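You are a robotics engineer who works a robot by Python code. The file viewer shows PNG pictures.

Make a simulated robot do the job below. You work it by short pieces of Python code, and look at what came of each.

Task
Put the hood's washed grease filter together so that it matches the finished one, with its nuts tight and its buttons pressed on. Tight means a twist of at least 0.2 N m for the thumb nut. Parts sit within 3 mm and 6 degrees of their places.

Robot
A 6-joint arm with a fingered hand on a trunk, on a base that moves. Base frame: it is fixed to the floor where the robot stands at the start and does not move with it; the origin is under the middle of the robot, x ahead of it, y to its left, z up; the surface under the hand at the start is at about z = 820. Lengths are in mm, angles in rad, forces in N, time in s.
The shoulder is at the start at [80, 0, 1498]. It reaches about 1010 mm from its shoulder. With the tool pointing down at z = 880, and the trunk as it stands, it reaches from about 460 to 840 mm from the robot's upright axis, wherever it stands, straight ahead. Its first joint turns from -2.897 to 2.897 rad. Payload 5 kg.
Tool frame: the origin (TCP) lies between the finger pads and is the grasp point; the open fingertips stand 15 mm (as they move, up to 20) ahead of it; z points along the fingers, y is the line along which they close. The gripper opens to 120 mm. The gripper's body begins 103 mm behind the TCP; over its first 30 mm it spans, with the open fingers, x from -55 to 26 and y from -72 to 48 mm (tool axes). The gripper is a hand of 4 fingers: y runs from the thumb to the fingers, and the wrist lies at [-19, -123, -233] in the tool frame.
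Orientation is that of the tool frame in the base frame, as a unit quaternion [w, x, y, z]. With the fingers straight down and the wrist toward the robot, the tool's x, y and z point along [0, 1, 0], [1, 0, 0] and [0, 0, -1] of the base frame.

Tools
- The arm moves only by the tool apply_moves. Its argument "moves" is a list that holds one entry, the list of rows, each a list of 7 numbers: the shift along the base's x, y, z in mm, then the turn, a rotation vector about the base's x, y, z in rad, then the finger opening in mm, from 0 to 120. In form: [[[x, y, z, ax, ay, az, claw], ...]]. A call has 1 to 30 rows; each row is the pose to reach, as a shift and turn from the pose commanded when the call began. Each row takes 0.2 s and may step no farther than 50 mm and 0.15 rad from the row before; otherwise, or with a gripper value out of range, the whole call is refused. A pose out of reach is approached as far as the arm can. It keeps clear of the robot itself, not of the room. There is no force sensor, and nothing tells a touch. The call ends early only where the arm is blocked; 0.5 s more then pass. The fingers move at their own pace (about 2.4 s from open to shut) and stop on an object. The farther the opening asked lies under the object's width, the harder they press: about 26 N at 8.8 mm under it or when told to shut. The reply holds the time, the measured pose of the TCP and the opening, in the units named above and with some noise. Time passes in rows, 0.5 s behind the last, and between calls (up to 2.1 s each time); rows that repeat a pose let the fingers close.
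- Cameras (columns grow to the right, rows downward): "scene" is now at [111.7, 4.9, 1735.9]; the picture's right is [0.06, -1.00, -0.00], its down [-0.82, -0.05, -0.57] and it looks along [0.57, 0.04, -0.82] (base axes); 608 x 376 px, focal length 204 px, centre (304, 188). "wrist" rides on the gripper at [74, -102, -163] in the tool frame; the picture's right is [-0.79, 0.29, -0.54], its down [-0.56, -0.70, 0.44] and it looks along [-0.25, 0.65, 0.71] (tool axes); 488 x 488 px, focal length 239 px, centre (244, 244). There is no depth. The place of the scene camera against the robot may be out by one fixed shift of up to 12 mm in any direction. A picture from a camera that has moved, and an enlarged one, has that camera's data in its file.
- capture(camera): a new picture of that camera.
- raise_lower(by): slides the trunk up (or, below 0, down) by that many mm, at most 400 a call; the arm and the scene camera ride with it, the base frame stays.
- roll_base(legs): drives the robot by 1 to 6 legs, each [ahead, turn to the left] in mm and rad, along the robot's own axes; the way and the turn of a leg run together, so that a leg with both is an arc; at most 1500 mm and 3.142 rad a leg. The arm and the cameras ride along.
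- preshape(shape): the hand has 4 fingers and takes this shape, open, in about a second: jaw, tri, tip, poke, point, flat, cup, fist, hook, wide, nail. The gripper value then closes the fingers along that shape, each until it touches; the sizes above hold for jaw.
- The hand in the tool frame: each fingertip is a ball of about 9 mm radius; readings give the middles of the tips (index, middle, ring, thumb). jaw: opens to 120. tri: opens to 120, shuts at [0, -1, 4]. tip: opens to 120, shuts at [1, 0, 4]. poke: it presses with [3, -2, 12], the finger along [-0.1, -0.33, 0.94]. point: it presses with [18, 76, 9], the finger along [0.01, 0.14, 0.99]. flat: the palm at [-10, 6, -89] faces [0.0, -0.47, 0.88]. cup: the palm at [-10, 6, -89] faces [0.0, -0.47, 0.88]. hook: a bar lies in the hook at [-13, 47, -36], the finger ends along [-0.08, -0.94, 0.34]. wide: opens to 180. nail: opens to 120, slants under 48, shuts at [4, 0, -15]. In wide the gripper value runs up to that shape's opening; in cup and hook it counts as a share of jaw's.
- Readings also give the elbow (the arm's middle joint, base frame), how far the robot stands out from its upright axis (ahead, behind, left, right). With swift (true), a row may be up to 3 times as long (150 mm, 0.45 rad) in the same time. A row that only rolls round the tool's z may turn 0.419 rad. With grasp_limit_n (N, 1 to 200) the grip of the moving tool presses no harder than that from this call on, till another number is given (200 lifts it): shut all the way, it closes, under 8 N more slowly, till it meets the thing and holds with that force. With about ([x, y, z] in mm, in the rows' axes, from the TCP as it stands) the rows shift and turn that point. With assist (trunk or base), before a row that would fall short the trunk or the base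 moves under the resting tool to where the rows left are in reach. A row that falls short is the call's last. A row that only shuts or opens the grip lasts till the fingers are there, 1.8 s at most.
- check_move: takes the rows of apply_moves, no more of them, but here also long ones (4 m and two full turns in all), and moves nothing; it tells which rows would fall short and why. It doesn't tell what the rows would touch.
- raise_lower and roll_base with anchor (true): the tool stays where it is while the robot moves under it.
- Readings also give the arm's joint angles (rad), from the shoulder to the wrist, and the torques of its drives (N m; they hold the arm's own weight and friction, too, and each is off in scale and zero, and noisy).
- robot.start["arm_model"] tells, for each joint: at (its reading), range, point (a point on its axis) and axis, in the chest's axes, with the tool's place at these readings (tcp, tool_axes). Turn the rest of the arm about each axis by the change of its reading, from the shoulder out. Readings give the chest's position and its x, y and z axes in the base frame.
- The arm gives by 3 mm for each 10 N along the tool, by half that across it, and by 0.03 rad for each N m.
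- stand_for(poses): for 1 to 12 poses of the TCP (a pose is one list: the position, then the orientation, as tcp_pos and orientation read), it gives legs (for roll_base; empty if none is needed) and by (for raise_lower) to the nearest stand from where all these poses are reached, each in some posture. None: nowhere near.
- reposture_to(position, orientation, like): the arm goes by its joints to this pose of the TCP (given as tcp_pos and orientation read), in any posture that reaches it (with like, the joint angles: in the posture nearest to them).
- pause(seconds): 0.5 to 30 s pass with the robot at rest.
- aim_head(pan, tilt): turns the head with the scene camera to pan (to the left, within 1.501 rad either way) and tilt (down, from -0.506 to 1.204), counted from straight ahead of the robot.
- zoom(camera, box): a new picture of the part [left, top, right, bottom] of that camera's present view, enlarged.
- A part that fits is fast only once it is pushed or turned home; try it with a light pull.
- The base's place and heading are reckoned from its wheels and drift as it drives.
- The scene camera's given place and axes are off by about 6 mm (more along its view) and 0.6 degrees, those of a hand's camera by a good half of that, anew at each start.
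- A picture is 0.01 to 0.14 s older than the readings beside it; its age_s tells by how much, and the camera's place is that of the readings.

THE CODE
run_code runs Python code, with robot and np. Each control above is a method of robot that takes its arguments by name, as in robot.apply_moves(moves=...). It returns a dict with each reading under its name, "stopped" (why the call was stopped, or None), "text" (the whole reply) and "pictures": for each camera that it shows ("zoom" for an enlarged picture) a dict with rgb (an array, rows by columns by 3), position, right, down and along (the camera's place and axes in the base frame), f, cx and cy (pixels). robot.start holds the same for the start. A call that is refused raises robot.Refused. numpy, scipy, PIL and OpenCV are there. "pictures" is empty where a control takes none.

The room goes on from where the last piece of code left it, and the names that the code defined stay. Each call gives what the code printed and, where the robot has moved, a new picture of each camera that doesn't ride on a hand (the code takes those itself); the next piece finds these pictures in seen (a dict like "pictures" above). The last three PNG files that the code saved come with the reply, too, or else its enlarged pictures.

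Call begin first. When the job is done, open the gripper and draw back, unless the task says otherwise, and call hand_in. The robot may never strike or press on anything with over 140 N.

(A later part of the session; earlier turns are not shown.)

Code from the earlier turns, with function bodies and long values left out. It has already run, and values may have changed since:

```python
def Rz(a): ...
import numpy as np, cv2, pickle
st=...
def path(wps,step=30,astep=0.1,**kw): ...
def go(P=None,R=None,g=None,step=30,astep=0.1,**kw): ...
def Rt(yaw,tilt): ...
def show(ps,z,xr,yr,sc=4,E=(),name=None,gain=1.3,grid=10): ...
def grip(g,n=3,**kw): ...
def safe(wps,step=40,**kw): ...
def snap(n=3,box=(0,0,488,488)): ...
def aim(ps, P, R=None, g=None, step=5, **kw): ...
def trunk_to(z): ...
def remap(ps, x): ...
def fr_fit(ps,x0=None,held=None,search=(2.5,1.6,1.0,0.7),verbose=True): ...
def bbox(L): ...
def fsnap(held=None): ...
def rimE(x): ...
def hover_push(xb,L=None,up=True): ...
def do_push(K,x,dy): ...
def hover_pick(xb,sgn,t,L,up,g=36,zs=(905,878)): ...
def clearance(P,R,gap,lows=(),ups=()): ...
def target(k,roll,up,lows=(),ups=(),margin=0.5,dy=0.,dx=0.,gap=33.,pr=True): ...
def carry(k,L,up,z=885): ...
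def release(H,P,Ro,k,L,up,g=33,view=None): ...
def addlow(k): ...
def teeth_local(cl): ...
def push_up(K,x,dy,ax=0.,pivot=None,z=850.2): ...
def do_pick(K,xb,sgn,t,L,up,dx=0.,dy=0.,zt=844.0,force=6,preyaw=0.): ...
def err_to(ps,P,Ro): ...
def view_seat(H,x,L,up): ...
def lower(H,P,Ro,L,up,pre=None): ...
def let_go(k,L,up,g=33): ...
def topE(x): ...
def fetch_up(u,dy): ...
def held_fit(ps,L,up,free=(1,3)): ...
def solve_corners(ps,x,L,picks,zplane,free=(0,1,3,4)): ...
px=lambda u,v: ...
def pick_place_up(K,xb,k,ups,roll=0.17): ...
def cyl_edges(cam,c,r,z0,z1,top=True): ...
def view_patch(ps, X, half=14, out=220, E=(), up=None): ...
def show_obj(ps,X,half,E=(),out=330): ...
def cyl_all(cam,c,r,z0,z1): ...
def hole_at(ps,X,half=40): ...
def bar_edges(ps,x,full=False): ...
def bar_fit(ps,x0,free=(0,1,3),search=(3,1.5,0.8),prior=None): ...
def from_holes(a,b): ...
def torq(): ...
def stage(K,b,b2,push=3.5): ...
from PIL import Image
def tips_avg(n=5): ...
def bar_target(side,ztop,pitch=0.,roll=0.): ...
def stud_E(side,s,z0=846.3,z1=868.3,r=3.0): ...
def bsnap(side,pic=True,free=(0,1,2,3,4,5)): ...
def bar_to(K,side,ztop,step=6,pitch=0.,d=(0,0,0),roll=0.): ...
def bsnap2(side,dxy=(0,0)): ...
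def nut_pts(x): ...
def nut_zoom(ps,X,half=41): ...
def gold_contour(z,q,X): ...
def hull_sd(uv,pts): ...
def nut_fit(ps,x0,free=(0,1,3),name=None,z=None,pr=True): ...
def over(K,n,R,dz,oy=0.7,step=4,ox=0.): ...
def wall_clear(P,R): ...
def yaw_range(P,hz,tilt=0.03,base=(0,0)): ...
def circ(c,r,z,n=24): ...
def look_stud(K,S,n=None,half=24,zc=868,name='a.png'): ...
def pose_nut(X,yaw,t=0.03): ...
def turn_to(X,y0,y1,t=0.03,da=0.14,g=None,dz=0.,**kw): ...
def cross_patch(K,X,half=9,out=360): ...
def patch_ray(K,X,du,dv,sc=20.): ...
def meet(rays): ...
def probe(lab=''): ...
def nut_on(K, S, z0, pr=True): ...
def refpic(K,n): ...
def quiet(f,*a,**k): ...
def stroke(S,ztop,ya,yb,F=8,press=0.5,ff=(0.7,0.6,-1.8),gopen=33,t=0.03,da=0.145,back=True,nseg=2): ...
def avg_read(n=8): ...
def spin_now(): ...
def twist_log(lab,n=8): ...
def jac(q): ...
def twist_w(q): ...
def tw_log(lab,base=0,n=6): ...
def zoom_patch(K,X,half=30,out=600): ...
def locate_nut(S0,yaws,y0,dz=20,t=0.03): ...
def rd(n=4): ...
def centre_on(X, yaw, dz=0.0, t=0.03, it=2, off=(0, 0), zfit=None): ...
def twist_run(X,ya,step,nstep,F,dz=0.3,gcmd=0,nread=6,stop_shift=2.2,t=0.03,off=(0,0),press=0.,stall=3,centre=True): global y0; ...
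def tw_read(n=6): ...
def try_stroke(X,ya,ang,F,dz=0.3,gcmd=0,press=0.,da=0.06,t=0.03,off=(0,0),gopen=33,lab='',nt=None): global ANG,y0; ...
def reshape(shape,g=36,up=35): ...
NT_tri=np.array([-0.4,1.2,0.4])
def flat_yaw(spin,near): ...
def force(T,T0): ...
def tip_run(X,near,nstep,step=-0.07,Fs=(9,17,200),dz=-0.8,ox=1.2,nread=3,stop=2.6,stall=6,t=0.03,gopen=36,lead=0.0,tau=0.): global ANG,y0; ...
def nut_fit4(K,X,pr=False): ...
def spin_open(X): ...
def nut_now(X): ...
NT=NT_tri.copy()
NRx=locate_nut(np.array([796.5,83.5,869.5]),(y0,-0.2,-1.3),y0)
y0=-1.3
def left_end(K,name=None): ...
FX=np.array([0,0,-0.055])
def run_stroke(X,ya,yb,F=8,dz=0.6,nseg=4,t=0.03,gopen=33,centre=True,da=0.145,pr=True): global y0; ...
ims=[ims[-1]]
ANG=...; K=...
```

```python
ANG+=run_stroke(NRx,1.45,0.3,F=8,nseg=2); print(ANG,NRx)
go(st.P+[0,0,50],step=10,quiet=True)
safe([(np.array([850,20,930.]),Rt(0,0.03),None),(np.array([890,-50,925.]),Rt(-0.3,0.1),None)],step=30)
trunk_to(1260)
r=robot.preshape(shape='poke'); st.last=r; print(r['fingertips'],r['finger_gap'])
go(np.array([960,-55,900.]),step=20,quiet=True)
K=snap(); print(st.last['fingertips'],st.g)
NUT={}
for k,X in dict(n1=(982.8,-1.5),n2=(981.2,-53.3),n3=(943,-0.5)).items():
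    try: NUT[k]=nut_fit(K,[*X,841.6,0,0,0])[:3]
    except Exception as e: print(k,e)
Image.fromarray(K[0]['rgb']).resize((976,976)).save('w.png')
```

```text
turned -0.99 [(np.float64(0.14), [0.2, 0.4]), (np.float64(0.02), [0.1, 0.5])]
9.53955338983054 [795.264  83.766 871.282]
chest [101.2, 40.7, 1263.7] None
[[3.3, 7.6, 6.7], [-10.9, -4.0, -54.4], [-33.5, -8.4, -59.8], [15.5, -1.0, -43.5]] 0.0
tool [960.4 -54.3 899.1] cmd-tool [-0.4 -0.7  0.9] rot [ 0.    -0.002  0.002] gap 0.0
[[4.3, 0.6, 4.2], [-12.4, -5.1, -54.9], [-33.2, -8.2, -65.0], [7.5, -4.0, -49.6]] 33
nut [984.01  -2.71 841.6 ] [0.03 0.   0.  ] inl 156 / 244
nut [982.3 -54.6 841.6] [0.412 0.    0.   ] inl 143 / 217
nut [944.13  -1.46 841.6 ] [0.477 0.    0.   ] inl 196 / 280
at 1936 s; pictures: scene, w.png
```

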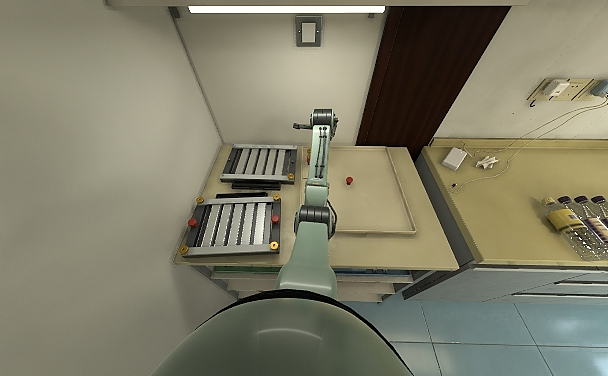

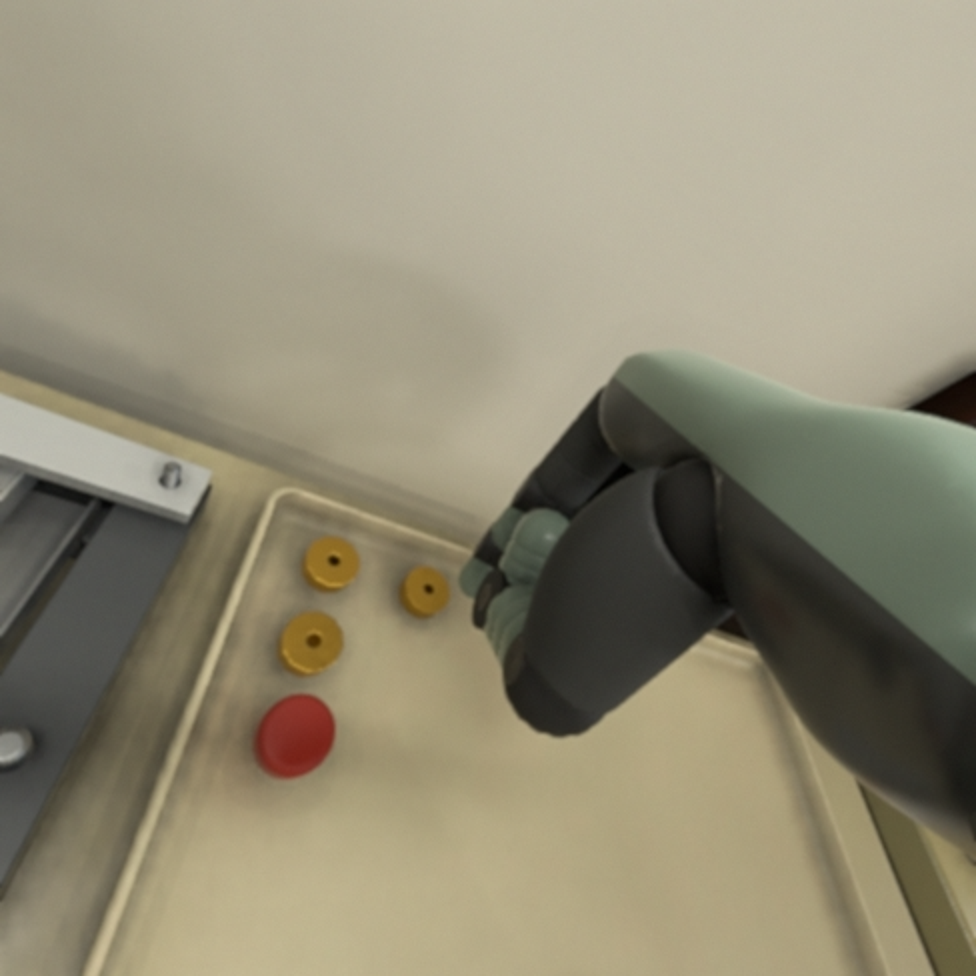

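```python
Rk=Rt(-0.3,0.45); IB=np.array([3.8,0.6,4.3])
def finger_on(X,press=3.0):
    aim_=lambda K,X,dz,step: aim(K,np.array(X)+[0,0,7.8+dz]-Rk@IB,Rk,step=step)
    go(np.array(X)+[0,0,7.8+22]-Rk@IB,Rk,step=15,quiet=True)
    K=quiet(snap,n=2); n=nut_fit(K,[*X,0,0,0]); aim_(K,n[:3],8,6)
    K=quiet(snap,n=2); n2=nut_fit(K,n); X=(n[:3]+n2[:3])/2; aim_(K,X,2,4); go(st.P+[0,0,-2-press],step=1.5,quiet=True); return X
X=finger_on(NUT['n2'])
K=snap(n=2); a=zoom_patch(K,X,30,480)
go(st.P+[-10,-12,0],step=2.5,quiet=True)
K=snap(n=2); b_=zoom_patch(K,X+[-10,-12,0],30,480); Image.fromarray(np.hstack([a,b_])).save('a.png')
```

```text
nut [982.28 -54.65 841.6 ] [0.043 0.    0.   ] inl 128 / 248
nut [981.43 -52.74 841.6 ] [0.502 0.    0.   ] inl 98 / 251
tool [978.9 -58.5 851. ] cmd-tool [-0.6 -0.7 -1.5] rot [ 0.    -0.002 -0.003] gap 0.0
tool [968.3 -70.9 850. ] cmd-tool [ 0.1 -0.3 -0.6] rot [-0.001 -0.003 -0.003] gap 0.0
at 1944 s; pictures: scene, a.png
```

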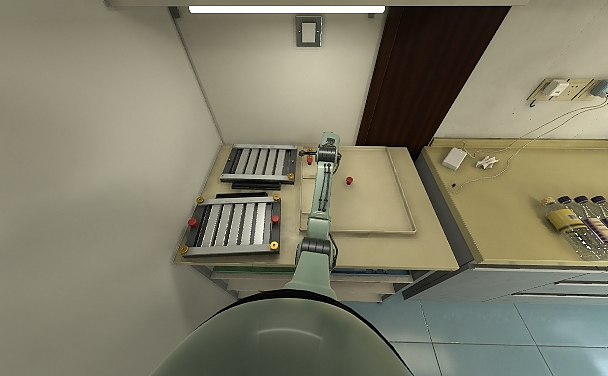

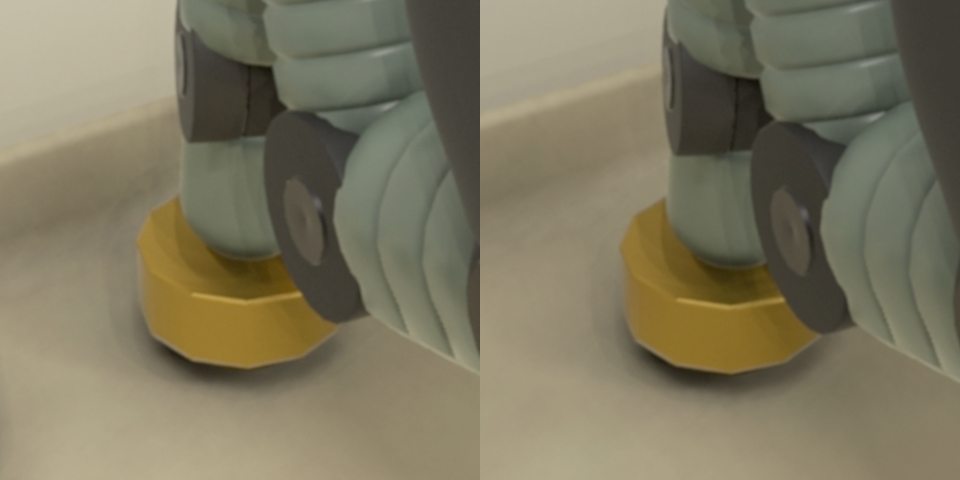

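```python
def drag(d):
    go(st.P+[d[0],d[1],0],step=4,quiet=True)
drag((935-972,-130+66)); go(st.P+[0,0,30],step=8,quiet=True)
Rk=Rt(0.3,0.22)
go(np.array([950,-30,895.]),Rk,step=20,quiet=True)
X=finger_on(NUT['n3'])
K=snap(n=2); a=zoom_patch(K,X+[-10,0,5],45,480)
drag((0,-15))
K=snap(n=2); b_=zoom_patch(K,X+[-10,-15,5],45,480); Image.fromarray(np.hstack([a,b_])).save('a.png')
```

```text
nut [944.43  -0.98 841.6 ] [0.434 0.    0.   ] inl 141 / 499
nut [941.35   0.49 841.6 ] [0.169 0.    0.   ] inl 49 / 506
tool [942.7  -5.2 854. ] cmd-tool [-0.8 -0.3 -3.7] rot [-0.     0.003 -0.005] gap 0.0
tool [942.9 -21.  853.9] cmd-tool [-1.   0.4 -3.6] rot [-0.002  0.004 -0.004] gap 0.0
at 1958 s; pictures: scene, a.png
```

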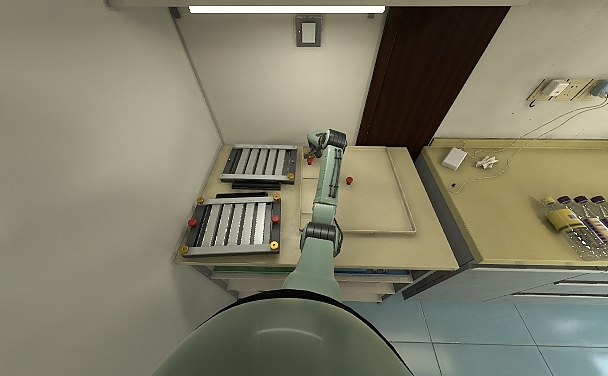

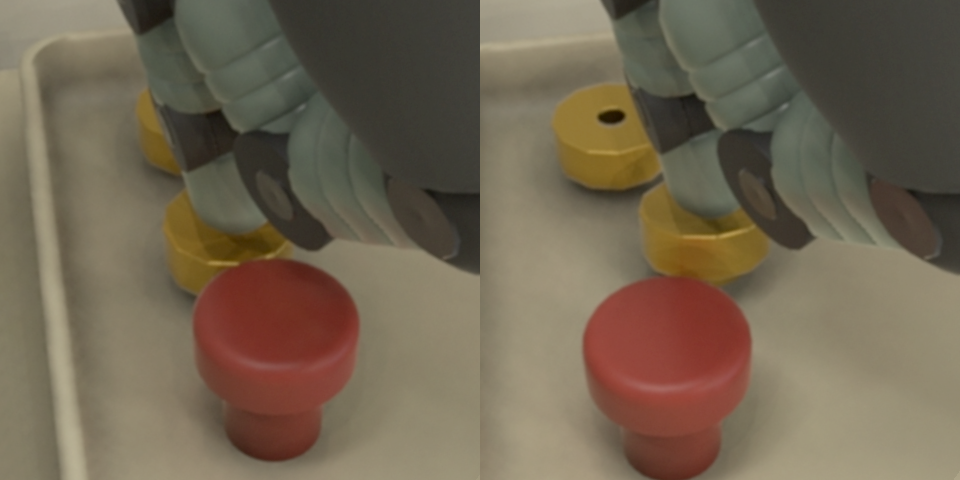

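```python
drag((0,-42)); drag((-62,-18)); go(st.P+[0,0,35],step=8,quiet=True)
Rk=Rt(-0.3,0.35)
go(np.array([975,-15,895.]),Rk,step=20,quiet=True)
X=finger_on(NUT['n1'])
drag((-8,-14)); K=snap(n=2); a=zoom_patch(K,X+[-8,-14,0],35,480)
drag((-28,-48)); go(st.P+[0,0,40],step=8,quiet=True)
go(np.array([930,-120,920.]),Rt(0,0.1),step=20,quiet=True)
K=snap(); Image.fromarray(a).save('b.png')
show(K,841.6,(840,1030),(-170,50),sc=4,name='a.png',grid=20)
```

```text
nut [983.65  -3.   841.6 ] [0.512 0.    0.   ] inl 156 / 248
nut [982.99  -1.66 841.6 ] [0.003 0.    0.   ] inl 107 / 249
tool [973.4 -18.4 851.1] cmd-tool [-1.3 -1.9 -0.7] rot [-0.006  0.002  0.   ] gap 0.0
tool [ 930.5 -119.8  919.7] cmd-tool [-0.5 -0.2  0.3] rot [-0.002 -0.002  0.001] gap 0.0
at 1981 s; pictures: scene, b.png, a.png
```

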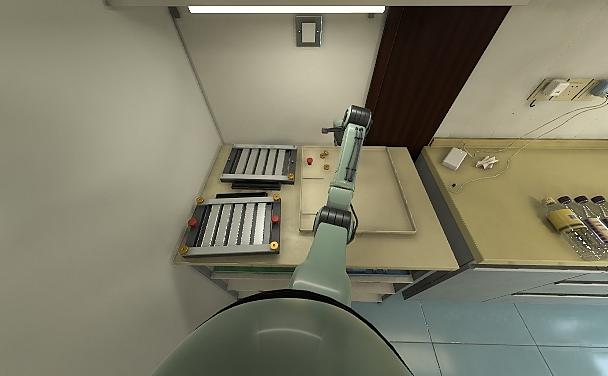

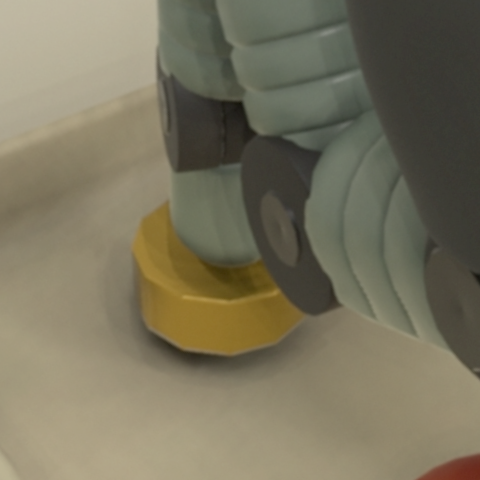

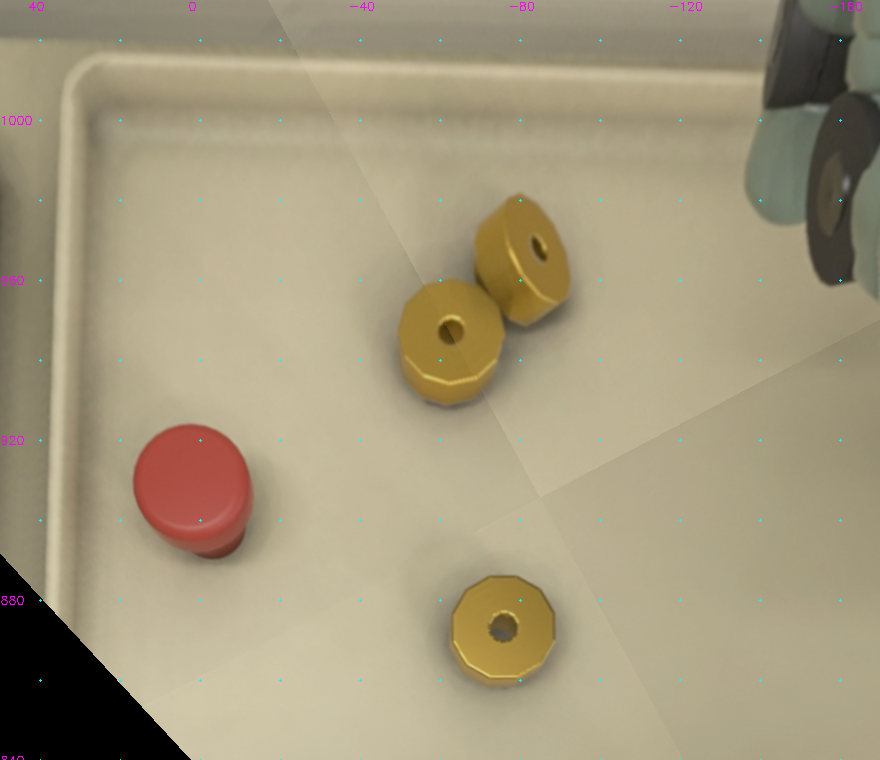

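```python
Rk=Rt(0.0,0.3)
go(np.array([945,-65,895.]),Rk,step=20,quiet=True)
X=finger_on(np.array([947.3,-62.7,841.6]),press=4.0)
go(st.P+[-10,14,0],step=2,quiet=True); go(st.P+[0,0,30],step=6,quiet=True)
go(np.array([960,-110,895.]),Rt(-0.2,0.2),step=20,quiet=True)
K=snap()
best=[]
for rx in (0.6,0.8):
    m=nut_fit(K,[967,-83,842,0,rx,0],free=(0,1,2,3,4,5)); best.append(nut_fit.im)
Image.fromarray(np.hstack(best)).save('b.png')
show(K,841.6,(840,1030),(-170,50),sc=4,name='a.png',grid=20)
```

```text
nut [947.64 -62.82 841.6 ] [0.475 0.    0.   ] inl 114 / 320
nut [947.02 -63.36 841.6 ] [0.481 0.    0.   ] inl 116 / 250
tool [ 959.5 -110.8  894.2] cmd-tool [0.5 0.8 0.8] rot [-0.004 -0.004  0.001] gap 0.0
nut [967.83 -81.88 842.17] [0.414 0.509 0.089] inl 127 / 450
nut [967.92 -82.43 843.17] [0.407 0.579 0.147] inl 167 / 449
at 1992 s; pictures: scene, b.png, a.png
```

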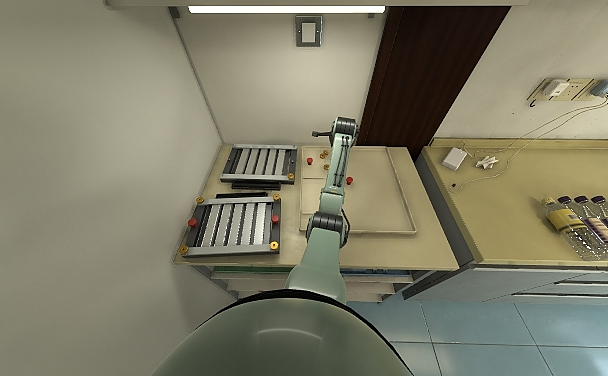

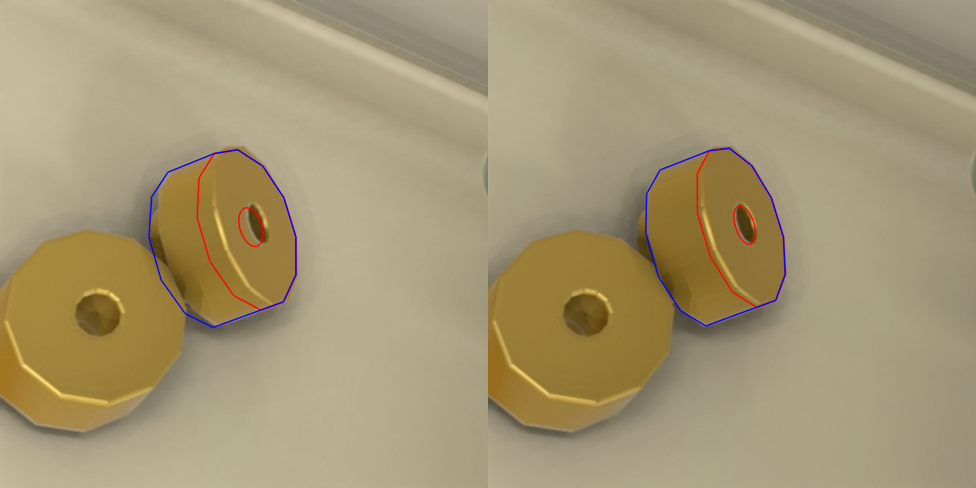

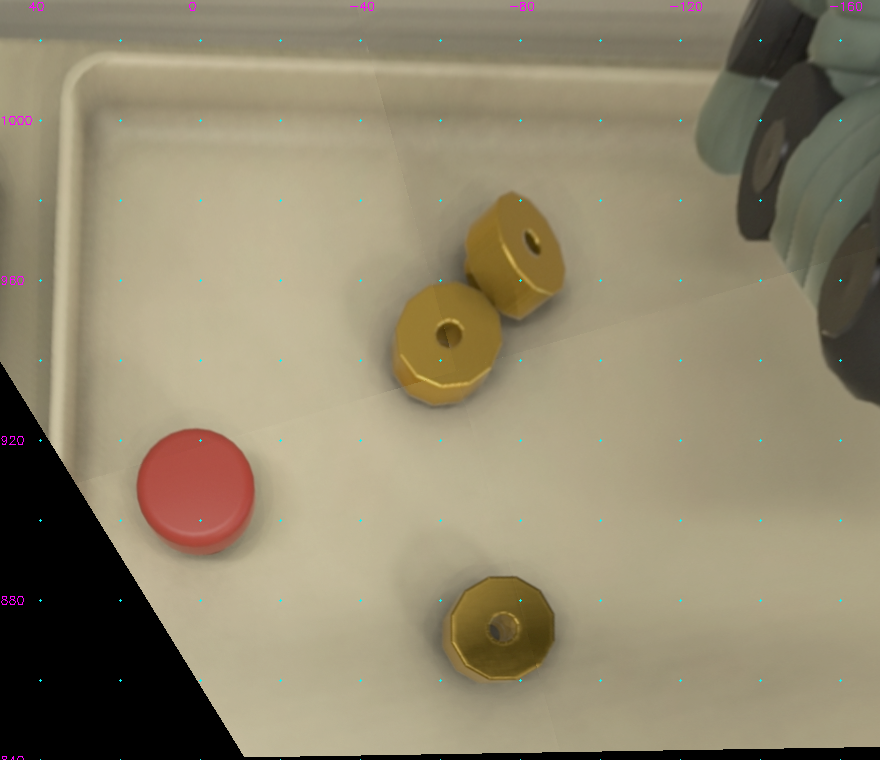

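```python
go(np.array([935,-75,915.]),Rt(0.75,0.05),step=20,quiet=True)
r=robot.preshape(shape='tri'); st.g=120; st.last=r; quiet(grip,30); NT=NT_tri.copy()
def pick_nut(X,yaw,t=0.04,F=8,z=0.4,approach=True):
    global NT
    NT=NT_tri.copy(); R_=Rt(yaw,t); X=np.array(X,float)
    go(X+[0,0,24]-R_@NT,R_,step=15,quiet=True)
    K=quiet(snap,n=2); n=nut_fit(K,[*X,0,0,0]); over(K,n,R_,9.5,oy=0.8)
    K=quiet(snap,n=2); n=nut_fit(K,n); over(K,n,R_,z,oy=0.8,step=2.5)
    K=snap(n=2); n=nut_fit(K,n); i0=nut_fit.im; Pe,Re=K[0]['tool']; nt=Re.T@(n[:3]-Pe); print('before closing, nut in tool',np.round(nt,1))
    Image.fromarray(i0).save('a.png')
    if np.abs(nt-[0,0.8,z]).max()>1.9: return None
    quiet(grip,0,grasp_limit_n=F)
    K=quiet(snap,n=2); Pe,Re=K[0]['tool']; n=nut_fit(K,n); nt=Re.T@(n[:3]-Pe)
    go(st.P+[0,0,40],step=8,quiet=True)
    K=quiet(snap,n=2); Pe,Re=K[0]['tool']; n=nut_fit(K,[*(Pe+Re@nt),0,0,0]); m=nut_fit(K,n,free=(0,1,2,3,4,5),z=nut_fit.z)
    print('held: nut in tool',np.round(Re.T@(n[:3]-Pe),2),'free fit',np.round(Re.T@(m[:3]-Pe),2),np.round(m[4:],3))
    Image.fromarray(np.hstack([i0,nut_fit.im])).save('a.png'); return Re.T@(n[:3]-Pe)
nt=pick_nut((946.7,-62.3,841.6),0.8)
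```

```text
nut [947.33 -62.52 841.6 ] [0.387 0.    0.   ] inl 94 / 357
nut [947.1  -61.71 841.6 ] [0.408 0.    0.   ] inl 102 / 350
tool [945.9 -62.3 842.7] cmd-tool [-0.9 -0.8  0.9] rot [-0.002 -0.    -0.001] gap 31.5
nut [947.38 -61.72 841.6 ] [0.082 0.    0.   ] inl 62 / 385
before closing, nut in tool [-0.6  1.4  1.2]
nut [947.09 -61.6  841.6 ] [0.297 0.    0.   ] inl 75 / 363
nut [946.97 -62.77 882.13] [0.39 0.   0.  ] inl 118 / 257
nut [946.67 -62.61 882.41] [ 0.397 -0.035 -0.024] inl 128 / 257
held: nut in tool [-0.2   1.17  1.  ] free fit [0.12 1.09 0.71] [-0.035 -0.024]
at 2008 s; pictures: scene, a.png
```

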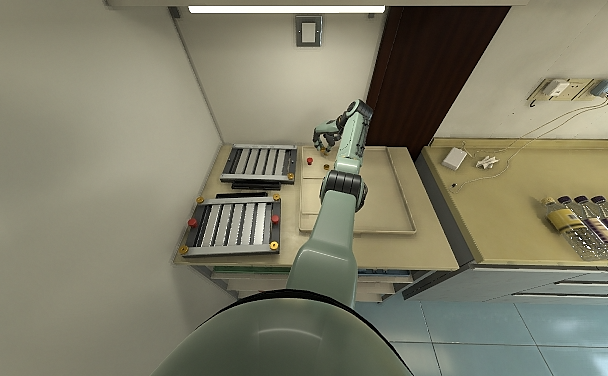

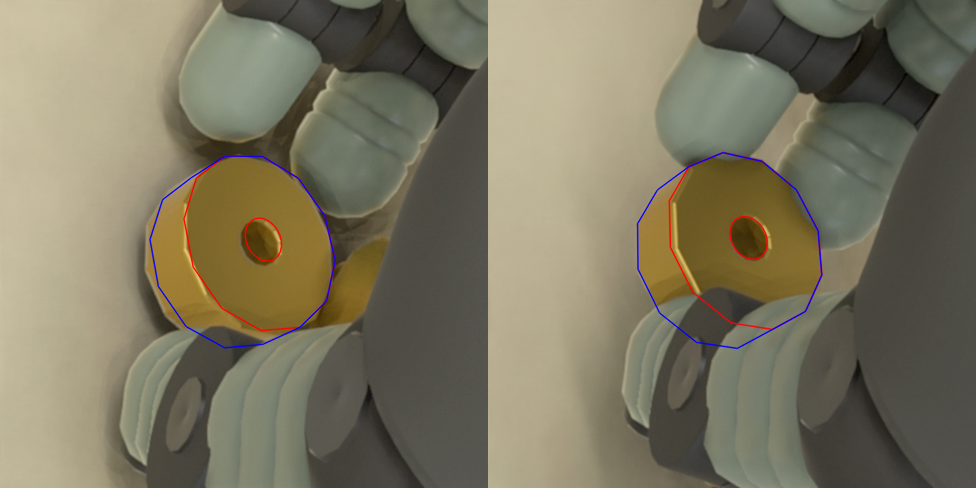

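```python
NT=np.array([-0.2,1.2,0.8]); TT=0.04
Sr=NRx+Rz(-0.055)@[0,291.1,0]; Sr[2]=868.3; print(Sr)
for yw in (0.45,0.8,1.2,1.6,1.85): print(yw,round(wall_clear(Sr+[0,0,10],Rt(yw,TT)),1),end='; ')
print(yaw_range(Sr+[0,0,10],1263))
go(st.P+[0,0,45],step=20,quiet=True)
safe([(np.array([860,120,935.]),Rt(0.9,TT),None),(np.array([Sr[0],330,925.]),Rt(1.15,TT),None),(*pose_nut(Sr+[0,0,36],1.15,TT),None)],step=30); y0=1.15
K=snap(); Image.fromarray(K[0]['rgb']).resize((976,976)).save('w.png')
Image.fromarray(cross_patch(K,Sr,half=20,out=500)).save('a.png')
```

```text
[811.267 374.426 868.3  ]
0.45 32.3; 0.8 27.0; 1.2 25.4; 1.6 25.5; 1.85 18.3; [(0.3, 2.0)]
tool [811.9 374.9 904. ] cmd-tool [-1.4 -1.5  1.1] rot [-0.002 -0.001  0.003] gap 19.3
at 2013 s; pictures: scene, w.png, a.png
```

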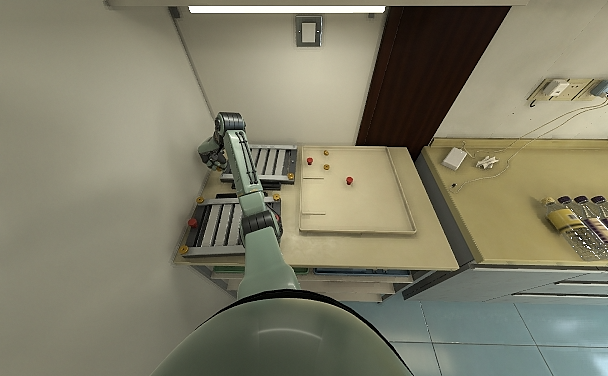

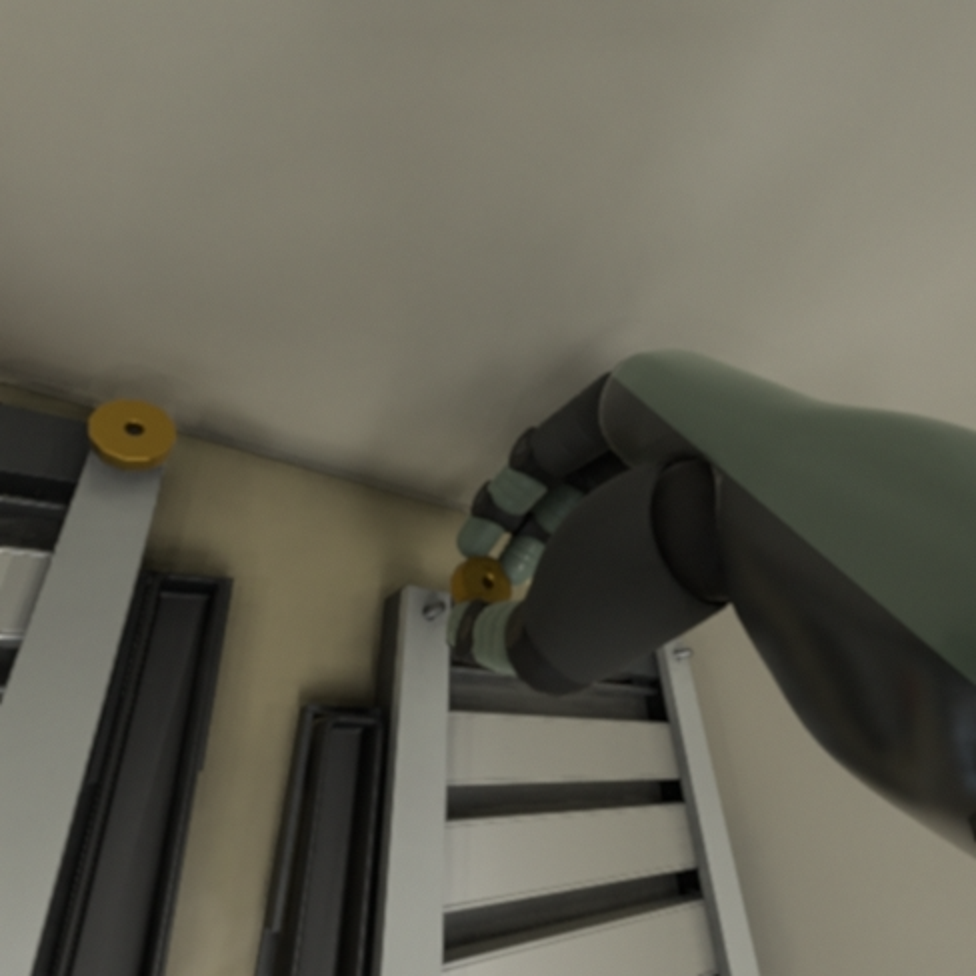

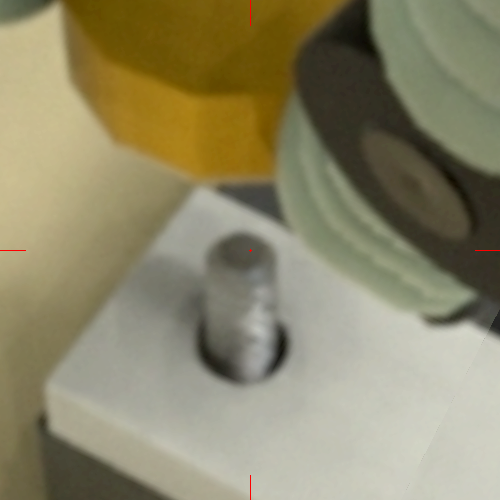

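```python
Sr=np.array([810.8,374.9,868.3]); DR=[]
for yw in (0.5,1.15,1.8):
    turn_to(Sr+[0,0,35],y0,yw,t=TT); y0=yw; K=snap(); DR.append(K)
Image.fromarray(np.hstack([cross_patch(K,Sr) for K in DR])).save('a.png')
```

```text
tool [811.2 375.9 903. ] cmd-tool [-1.5 -1.4  1.1] rot [-0.001 -0.002 -0.001] gap 19.3
tool [810.  374.  903.2] cmd-tool [ 0.1 -0.1  0.9] rot [0.001 0.001 0.002] gap 18.8
tool [811.6 373.8 903.7] cmd-tool [-0.8 -0.1  0.4] rot [ 0.    -0.001  0.003] gap 19.1
at 2019 s; pictures: scene, a.png
```

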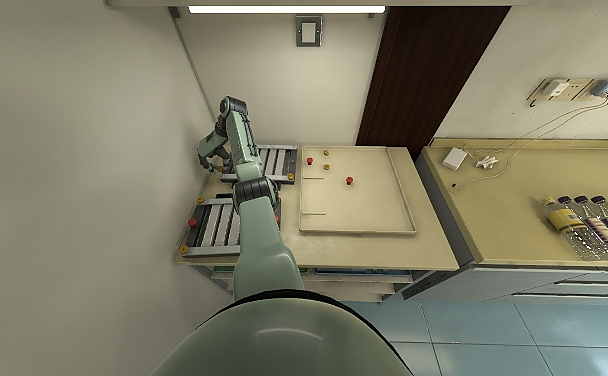

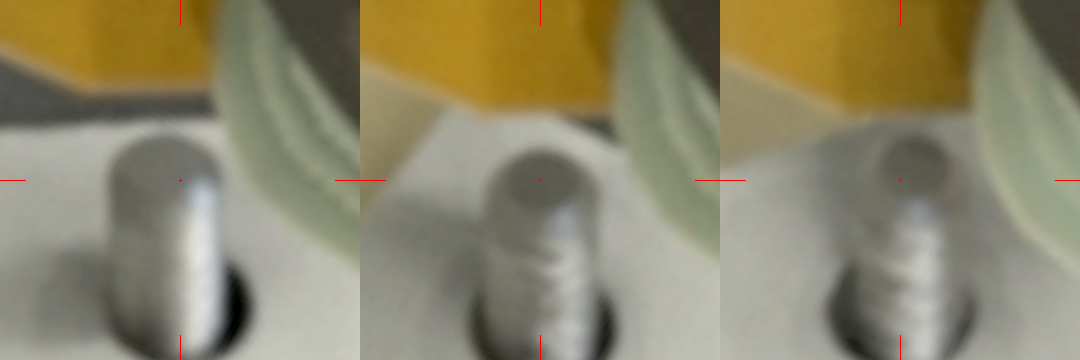

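```python
def meet_z(rays,z0,wz=0.6):
    A=sum(np.eye(3)-np.outer(d,d) for o,d in rays); B=sum((np.eye(3)-np.outer(d,d))@o for o,d in rays); A[2,2]+=wz; B[2]+=wz*z0; X=np.linalg.solve(A,B)
    return X,[round(float(np.linalg.norm(np.cross(X-o,d))),2) for o,d in rays]
SNL,e=meet_z([patch_ray(K,Sr,*uv) for K,uv in zip(DR,[(-12,-16),(1,-1),(14,-14)])],868.0); print(SNL,e)
def insert_nut(S,R_):
    K=quiet(snap,n=2); aim(K,S+[0,0,21]-R_@NT,R_,step=4)
    for i in range(2):
        K=quiet(snap); Pe,Re=K[0]['tool']; e=S+[0,0,17.5]-(Pe+Re@NT); print('offset',np.round(e,1)); go(st.P+e*[0.8,0.8,1],step=2,quiet=True)
    K=quiet(snap); Pe,Re=K[0]['tool']; d0=(K[0]['cmd'][0]-Pe)[2]; print('offset',np.round(S+[0,0,17.5]-(Pe+Re@NT),1),'sag',round(d0,1)); ims=[view_patch(K,S+[0,0,2],half=24,out=480,E=circ(S,3.0,S[2]-13))]
    _,T0,_,_=rd(3)
    for k in range(9):
        go(st.P+[0,0,-2.0 if k<4 else -1.3],step=1,quiet=True); P,T,_,_=rd(3); F=force(T,T0); dz=(st.P-P)[2]-d0; hgt=(P+R_@NT-S)[2]
        print('  nut top above stud tip %.1f  push %.1f'%(hgt,dz),'F',np.round(F,1),'xy',np.round((P+R_@NT-S)[:2],1))
        if dz<-1.6 and F[2]<-1.5: break
    K=quiet(snap,n=2); ims.append(view_patch(K,S+[0,0,2],half=24,out=480)); Image.fromarray(np.hstack(ims)).save('a.png'); return hgt
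hg=insert_nut(SNL,Rt(1.8,TT))
```

```text
[811.677 375.316 867.985] [0.31, 0.57, 0.27]
offset [ 0.4 -1.  -2.8]
offset [-0.3  0.3 -1. ]
offset [ 0.4 -0.5  0.2] sag 0.3
  nut top above stud tip 15.0  push 0.3 F [ 0.   0.4 -0.8] xy [-1.7 -0.5]
  nut top above stud tip 12.9  push 0.4 F [ 0.1 -0.7 -0.6] xy [-0.8 -0.4]
  nut top above stud tip 10.9  push 0.4 F [ 0.2  0.2 -0.6] xy [0.7 0.5]
  nut top above stud tip 10.2  push -1.0 F [-0.   0.5 -0.7] xy [0.6 0.3]
  nut top above stud tip 7.4  push 0.5 F [ 2.1 -1.9 -0.7] xy [-0.5 -1. ]
  nut top above stud tip 7.0  push -0.3 F [ 2.6 -1.9 -2.5] xy [-0.6 -0.9]
  nut top above stud tip 6.3  push -0.9 F [ 1.3 -2.5 -3.9] xy [-0.8 -0.1]
  nut top above stud tip 6.0  push -1.9 F [ 3.2 -1.9 -4.7] xy [-0.4 -0. ]
at 2043 s; pictures: scene, a.png
```

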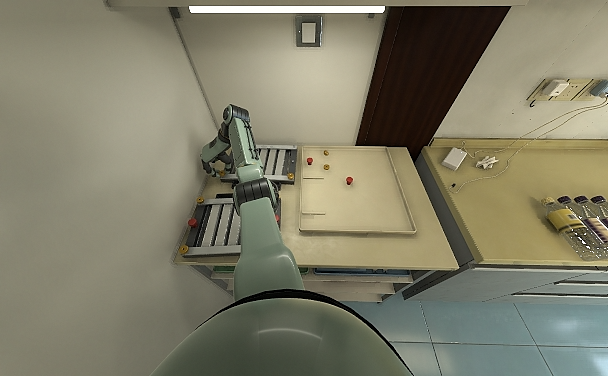

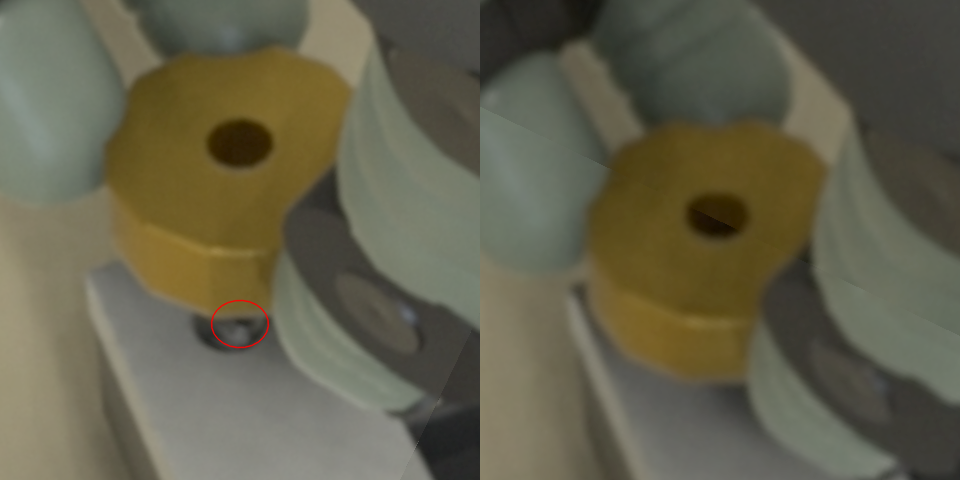

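```python
NLx=SNL+[0,0,6.4]
Xc=st.P+st.R@NT+[-0.6,0.4,0.4]; s0,_,_=nut_now(NLx)
turn_to(Xc,1.8,0.5,t=TT); y0=0.5; s1,nt,_=nut_now(NLx); print('lag',round((s1-s0+1.3+0.12)%(np.pi/6)-0.12,2),np.round(nt,1))
quiet(grip,33); go(st.P+[0,0,1.2],quiet=True); NT=NT_tri.copy(); AL=-1.3; NLx[2]-=0.2
for i in range(6):
    AL+=run_stroke(NLx,1.8,0.5,F=8,nseg=2,t=TT,dz=0.3)
print('AL',AL,NLx)
K=quiet(snap,n=2); print(nut_fit4(K,NLx)); Image.fromarray(zoom_patch(K,NLx-[0,0,8],30,500)).save('a.png')
```

```text
lag 0.09 [-0.6  1.5  0.8]
turned -1.13 [(np.float64(0.18), [-0.9, -0.1]), (np.float64(-0.01), [-0.6, 0.6])]
turned -1.28 [(np.float64(-0.01), [-0.6, 0.3]), (np.float64(0.03), [-0.6, 0.5])]
turned -1.20 [(np.float64(0.1), [-0.3, 0.2]), (np.float64(-0.0), [0.3, 0.1])]
turned -1.20 [(np.float64(0.1), [-0.5, 0.2]), (np.float64(-0.0), [-0.6, 1.2])]
turned -1.31 [(np.float64(-0.03), [-0.3, 1.3]), (np.float64(0.02), [0.4, 0.3])]
turned -1.22 [(np.float64(0.11), [-0.6, 0.4]), (np.float64(-0.02), [0.0, -0.0])]
AL -8.643698814366699 [811.677 375.316 873.016]
(array([811.432, 375.34 , 873.016,   0.16 ,   0.   ,   0.   ]), array([809.53 , 375.472, 875.274,   0.16 ,   0.   ,   0.   ]))
at 2125 s; pictures: scene, a.png
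```

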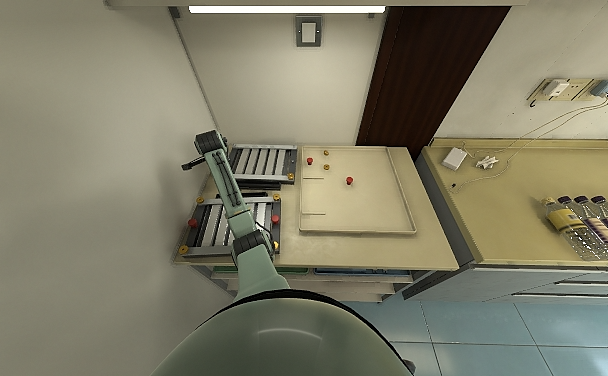

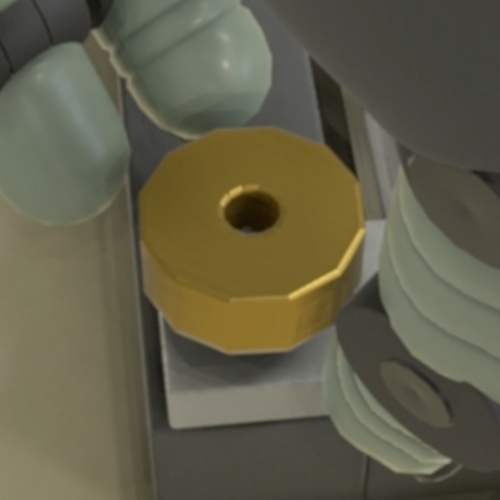

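```python
for i in range(14):
    d=run_stroke(NLx,1.8,0.5,F=8,nseg=4,t=TT,dz=0.3); AL+=d
    if d>-0.8: break
print('AL',AL,NLx)
K=quiet(snap,n=2); print(nut_fit4(K,NLx)); Image.fromarray(zoom_patch(K,NLx-[0,0,8],30,500)).save('a.png')
```

```text
turned -1.28 [(np.float64(0.03), [-1.0, 0.5]), (np.float64(-0.02), [-0.4, 0.4]), (np.float64(-0.02), [-0.4, 0.3]), (np.float64(0.03), [-0.9, 1.1])]
turned -1.26 [(np.float64(0.03), [0.4, 1.2]), (np.float64(0.0), [0.4, 0.3]), (np.float64(0.01), [0.6, 0.4]), (np.float64(-0.01), [0.7, 0.1])]
turned -1.12 [(np.float64(0.13), [-0.3, 0.3]), (np.float64(-0.02), [-0.2, 0.6]), (np.float64(0.03), [-0.2, 0.4]), (np.float64(0.04), [-0.7, 0.6])]
turned -1.24 [(np.float64(0.02), [-0.6, 0.7]), (np.float64(0.0), [-0.8, 0.9]), (np.float64(-0.0), [-0.4, 0.7]), (np.float64(0.04), [-0.5, 0.4])]
turned -1.27 [(np.float64(0.02), [-0.6, 0.4]), (np.float64(-0.01), [-1.0, 0.6]), (np.float64(-0.01), [-0.9, 0.5]), (np.float64(0.03), [-1.1, 0.3])]
turned -1.13 [(np.float64(0.11), [-0.3, 0.1]), (np.float64(0.0), [-0.3, 0.1]), (np.float64(0.01), [-0.5, 0.2]), (np.float64(0.04), [-1.0, 0.7])]
turned -1.20 [(np.float64(0.08), [-0.4, 1.2]), (np.float64(0.0), [-0.6, 1.5]), (np.float64(0.03), [-0.6, 1.4]), (np.float64(-0.01), [-0.3, 1.1])]
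turned -1.31 [(np.float64(-0.0), [-1.0, 1.8]), (np.float64(-0.03), [0.1, 0.6]), (np.float64(0.01), [-0.5, 1.4]), (np.float64(0.01), [-0.3, 0.5])]
turned -1.17 [(np.float64(0.12), [-0.3, 1.0]), (np.float64(0.01), [0.0, 0.9]), (np.float64(0.0), [-0.4, 0.8]), (np.float64(-0.0), [-0.5, 0.8])]
turned -1.27 [(np.float64(0.04), [-0.0, 1.6]), (np.float64(-0.04), [0.5, 1.6]), (np.float64(-0.03), [0.8, 2.0]), (np.float64(0.05), [0.7, 1.6])]
turned -1.29 [(np.float64(0.01), [-0.7, 0.9]), (np.float64(0.02), [-0.6, 0.9]), (np.float64(-0.01), [-0.2, 1.5]), (np.float64(-0.01), [-0.1, 1.0])]
turned -1.16 [(np.float64(0.16), [-0.4, 0.9]), (np.float64(-0.02), [-0.2, 0.6]), (np.float64(-0.0), [0.0, 0.6]), (np.float64(0.01), [-0.1, 0.8])]
turned -1.28 [(np.float64(0.01), [0.1, 0.8]), (np.float64(-0.05), [0.3, 0.6]), (np.float64(0.04), [0.2, 0.8]), (np.float64(0.02), [-0.0, 0.6])]
turned -1.19 [(np.float64(0.05), [-0.4, 1.1]), (np.float64(-0.01), [-0.1, 0.6]), (np.float64(0.03), [0.0, 0.5]), (np.float64(0.04), [0.0, 0.1])]
AL -25.8163944313864 [811.677 375.316 870.283]
(array([812.412, 374.458, 870.283,   0.368,   0.   ,   0.   ]), array([810.643, 374.592, 872.404,   0.368,   0.   ,   0.   ]))
at 2331 s; pictures: scene, a.png
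```

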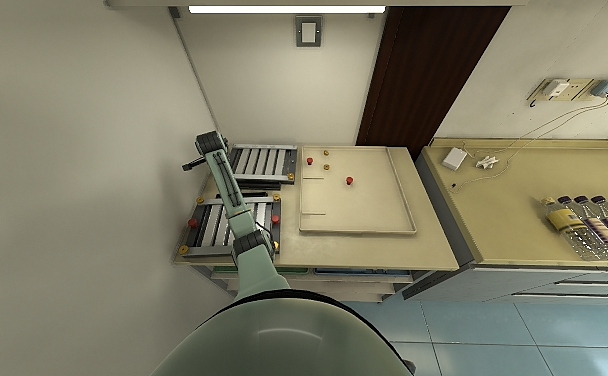

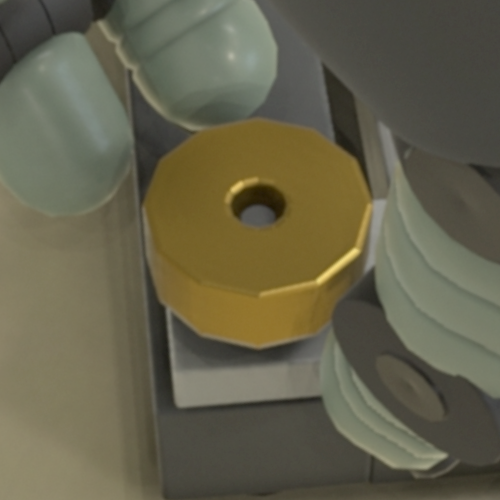

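```python
NLx[2]=870.8
for i in range(4):
    d=run_stroke(NLx,1.8,0.5,F=8,nseg=5,t=TT,dz=0.5); AL+=d
    if d>-0.95: break
print('AL',AL,NLx)
K=quiet(snap,n=2); print(nut_fit4(K,NLx)); Image.fromarray(zoom_patch(K,NLx-[0,0,8],30,500)).save('a.png')
```

```text
turned -0.82 [(np.float64(0.2), [-0.0, 1.4]), (np.float64(0.05), [0.3, 1.8]), (np.float64(0.02), [0.4, 1.2]), (np.float64(0.07), [0.2, 1.0]), (np.float64(0.14), [-0.8, 1.4])]
AL -26.635322684056206 [811.677 375.316 870.67 ]
(array([811.691, 374.943, 870.67 ,   0.069,   0.   ,   0.   ]), array([810.563, 375.079, 872.034,   0.069,   0.   ,   0.   ]))
at 2347 s; pictures: scene, a.png
```

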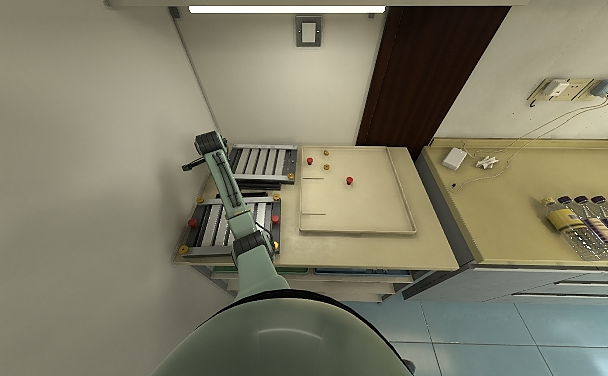

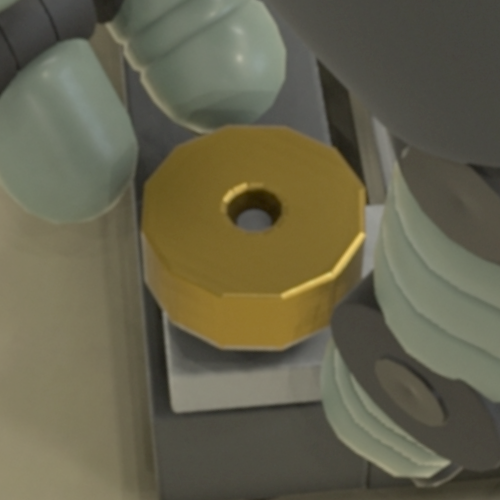

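```python
NLx[2]=870.9; ANG=0
tot,out=twist_run(NLx,1.65,-0.11,10,15,dz=0.3,t=TT,stall=4,nread=4); ANG+=tot
```

```text
open  base 0.245 lag 0.0024 spin 0.085 in tool [0.  0.6]
 1.65 nut -0.004 twist  0.036 lag  0.0000 F [-0.6  1.2  1.3] in tool [0.2 1. ] gap 17.0
 1.54 nut -0.010 twist  0.011 lag -0.0000 F [2.2 1.1 2.4] in tool [-0.6  1.5] gap 17.7
 1.43 nut -0.009 twist  0.076 lag -0.0038 F [2.6 1.  2.2] in tool [-1.   1.7] gap 17.7
 1.32 nut -0.056 twist  0.097 lag -0.0013 F [4.6 0.8 0.9] in tool [-0.3  1.1] gap 17.0
 1.21 nut -0.159 twist  0.069 lag -0.0022 F [3.  0.4 0.6] in tool [-0.7  1. ] gap 15.0
 1.10 nut -0.229 twist  0.076 lag -0.0107 F [ 5.9  1.2 -0.3] in tool [-0.3  0.6] gap 16.7
 0.99 nut -0.332 twist  0.145 lag -0.0101 F [ 4.7  0.7 -1.9] in tool [-0.6  0.9] gap 16.8
 0.88 nut -0.423 twist  0.063 lag -0.0106 F [ 5.1  0.5 -2.4] in tool [-0.8  0.8] gap 16.9
 0.77 nut -0.456 twist  0.110 lag -0.0137 F [ 6.6 -1.  -2.7] in tool [-0.9  0.9] gap 17.1
 0.66 nut -0.444 twist -0.046 lag -0.0042 F [ 7.4 -2.5 -2.5] in tool [-2.5  1.3] gap 18.1
stop
released: nut -0.435 in tool [-0.8  1.4]
at 2395 s; pictures: scene, a.png
```

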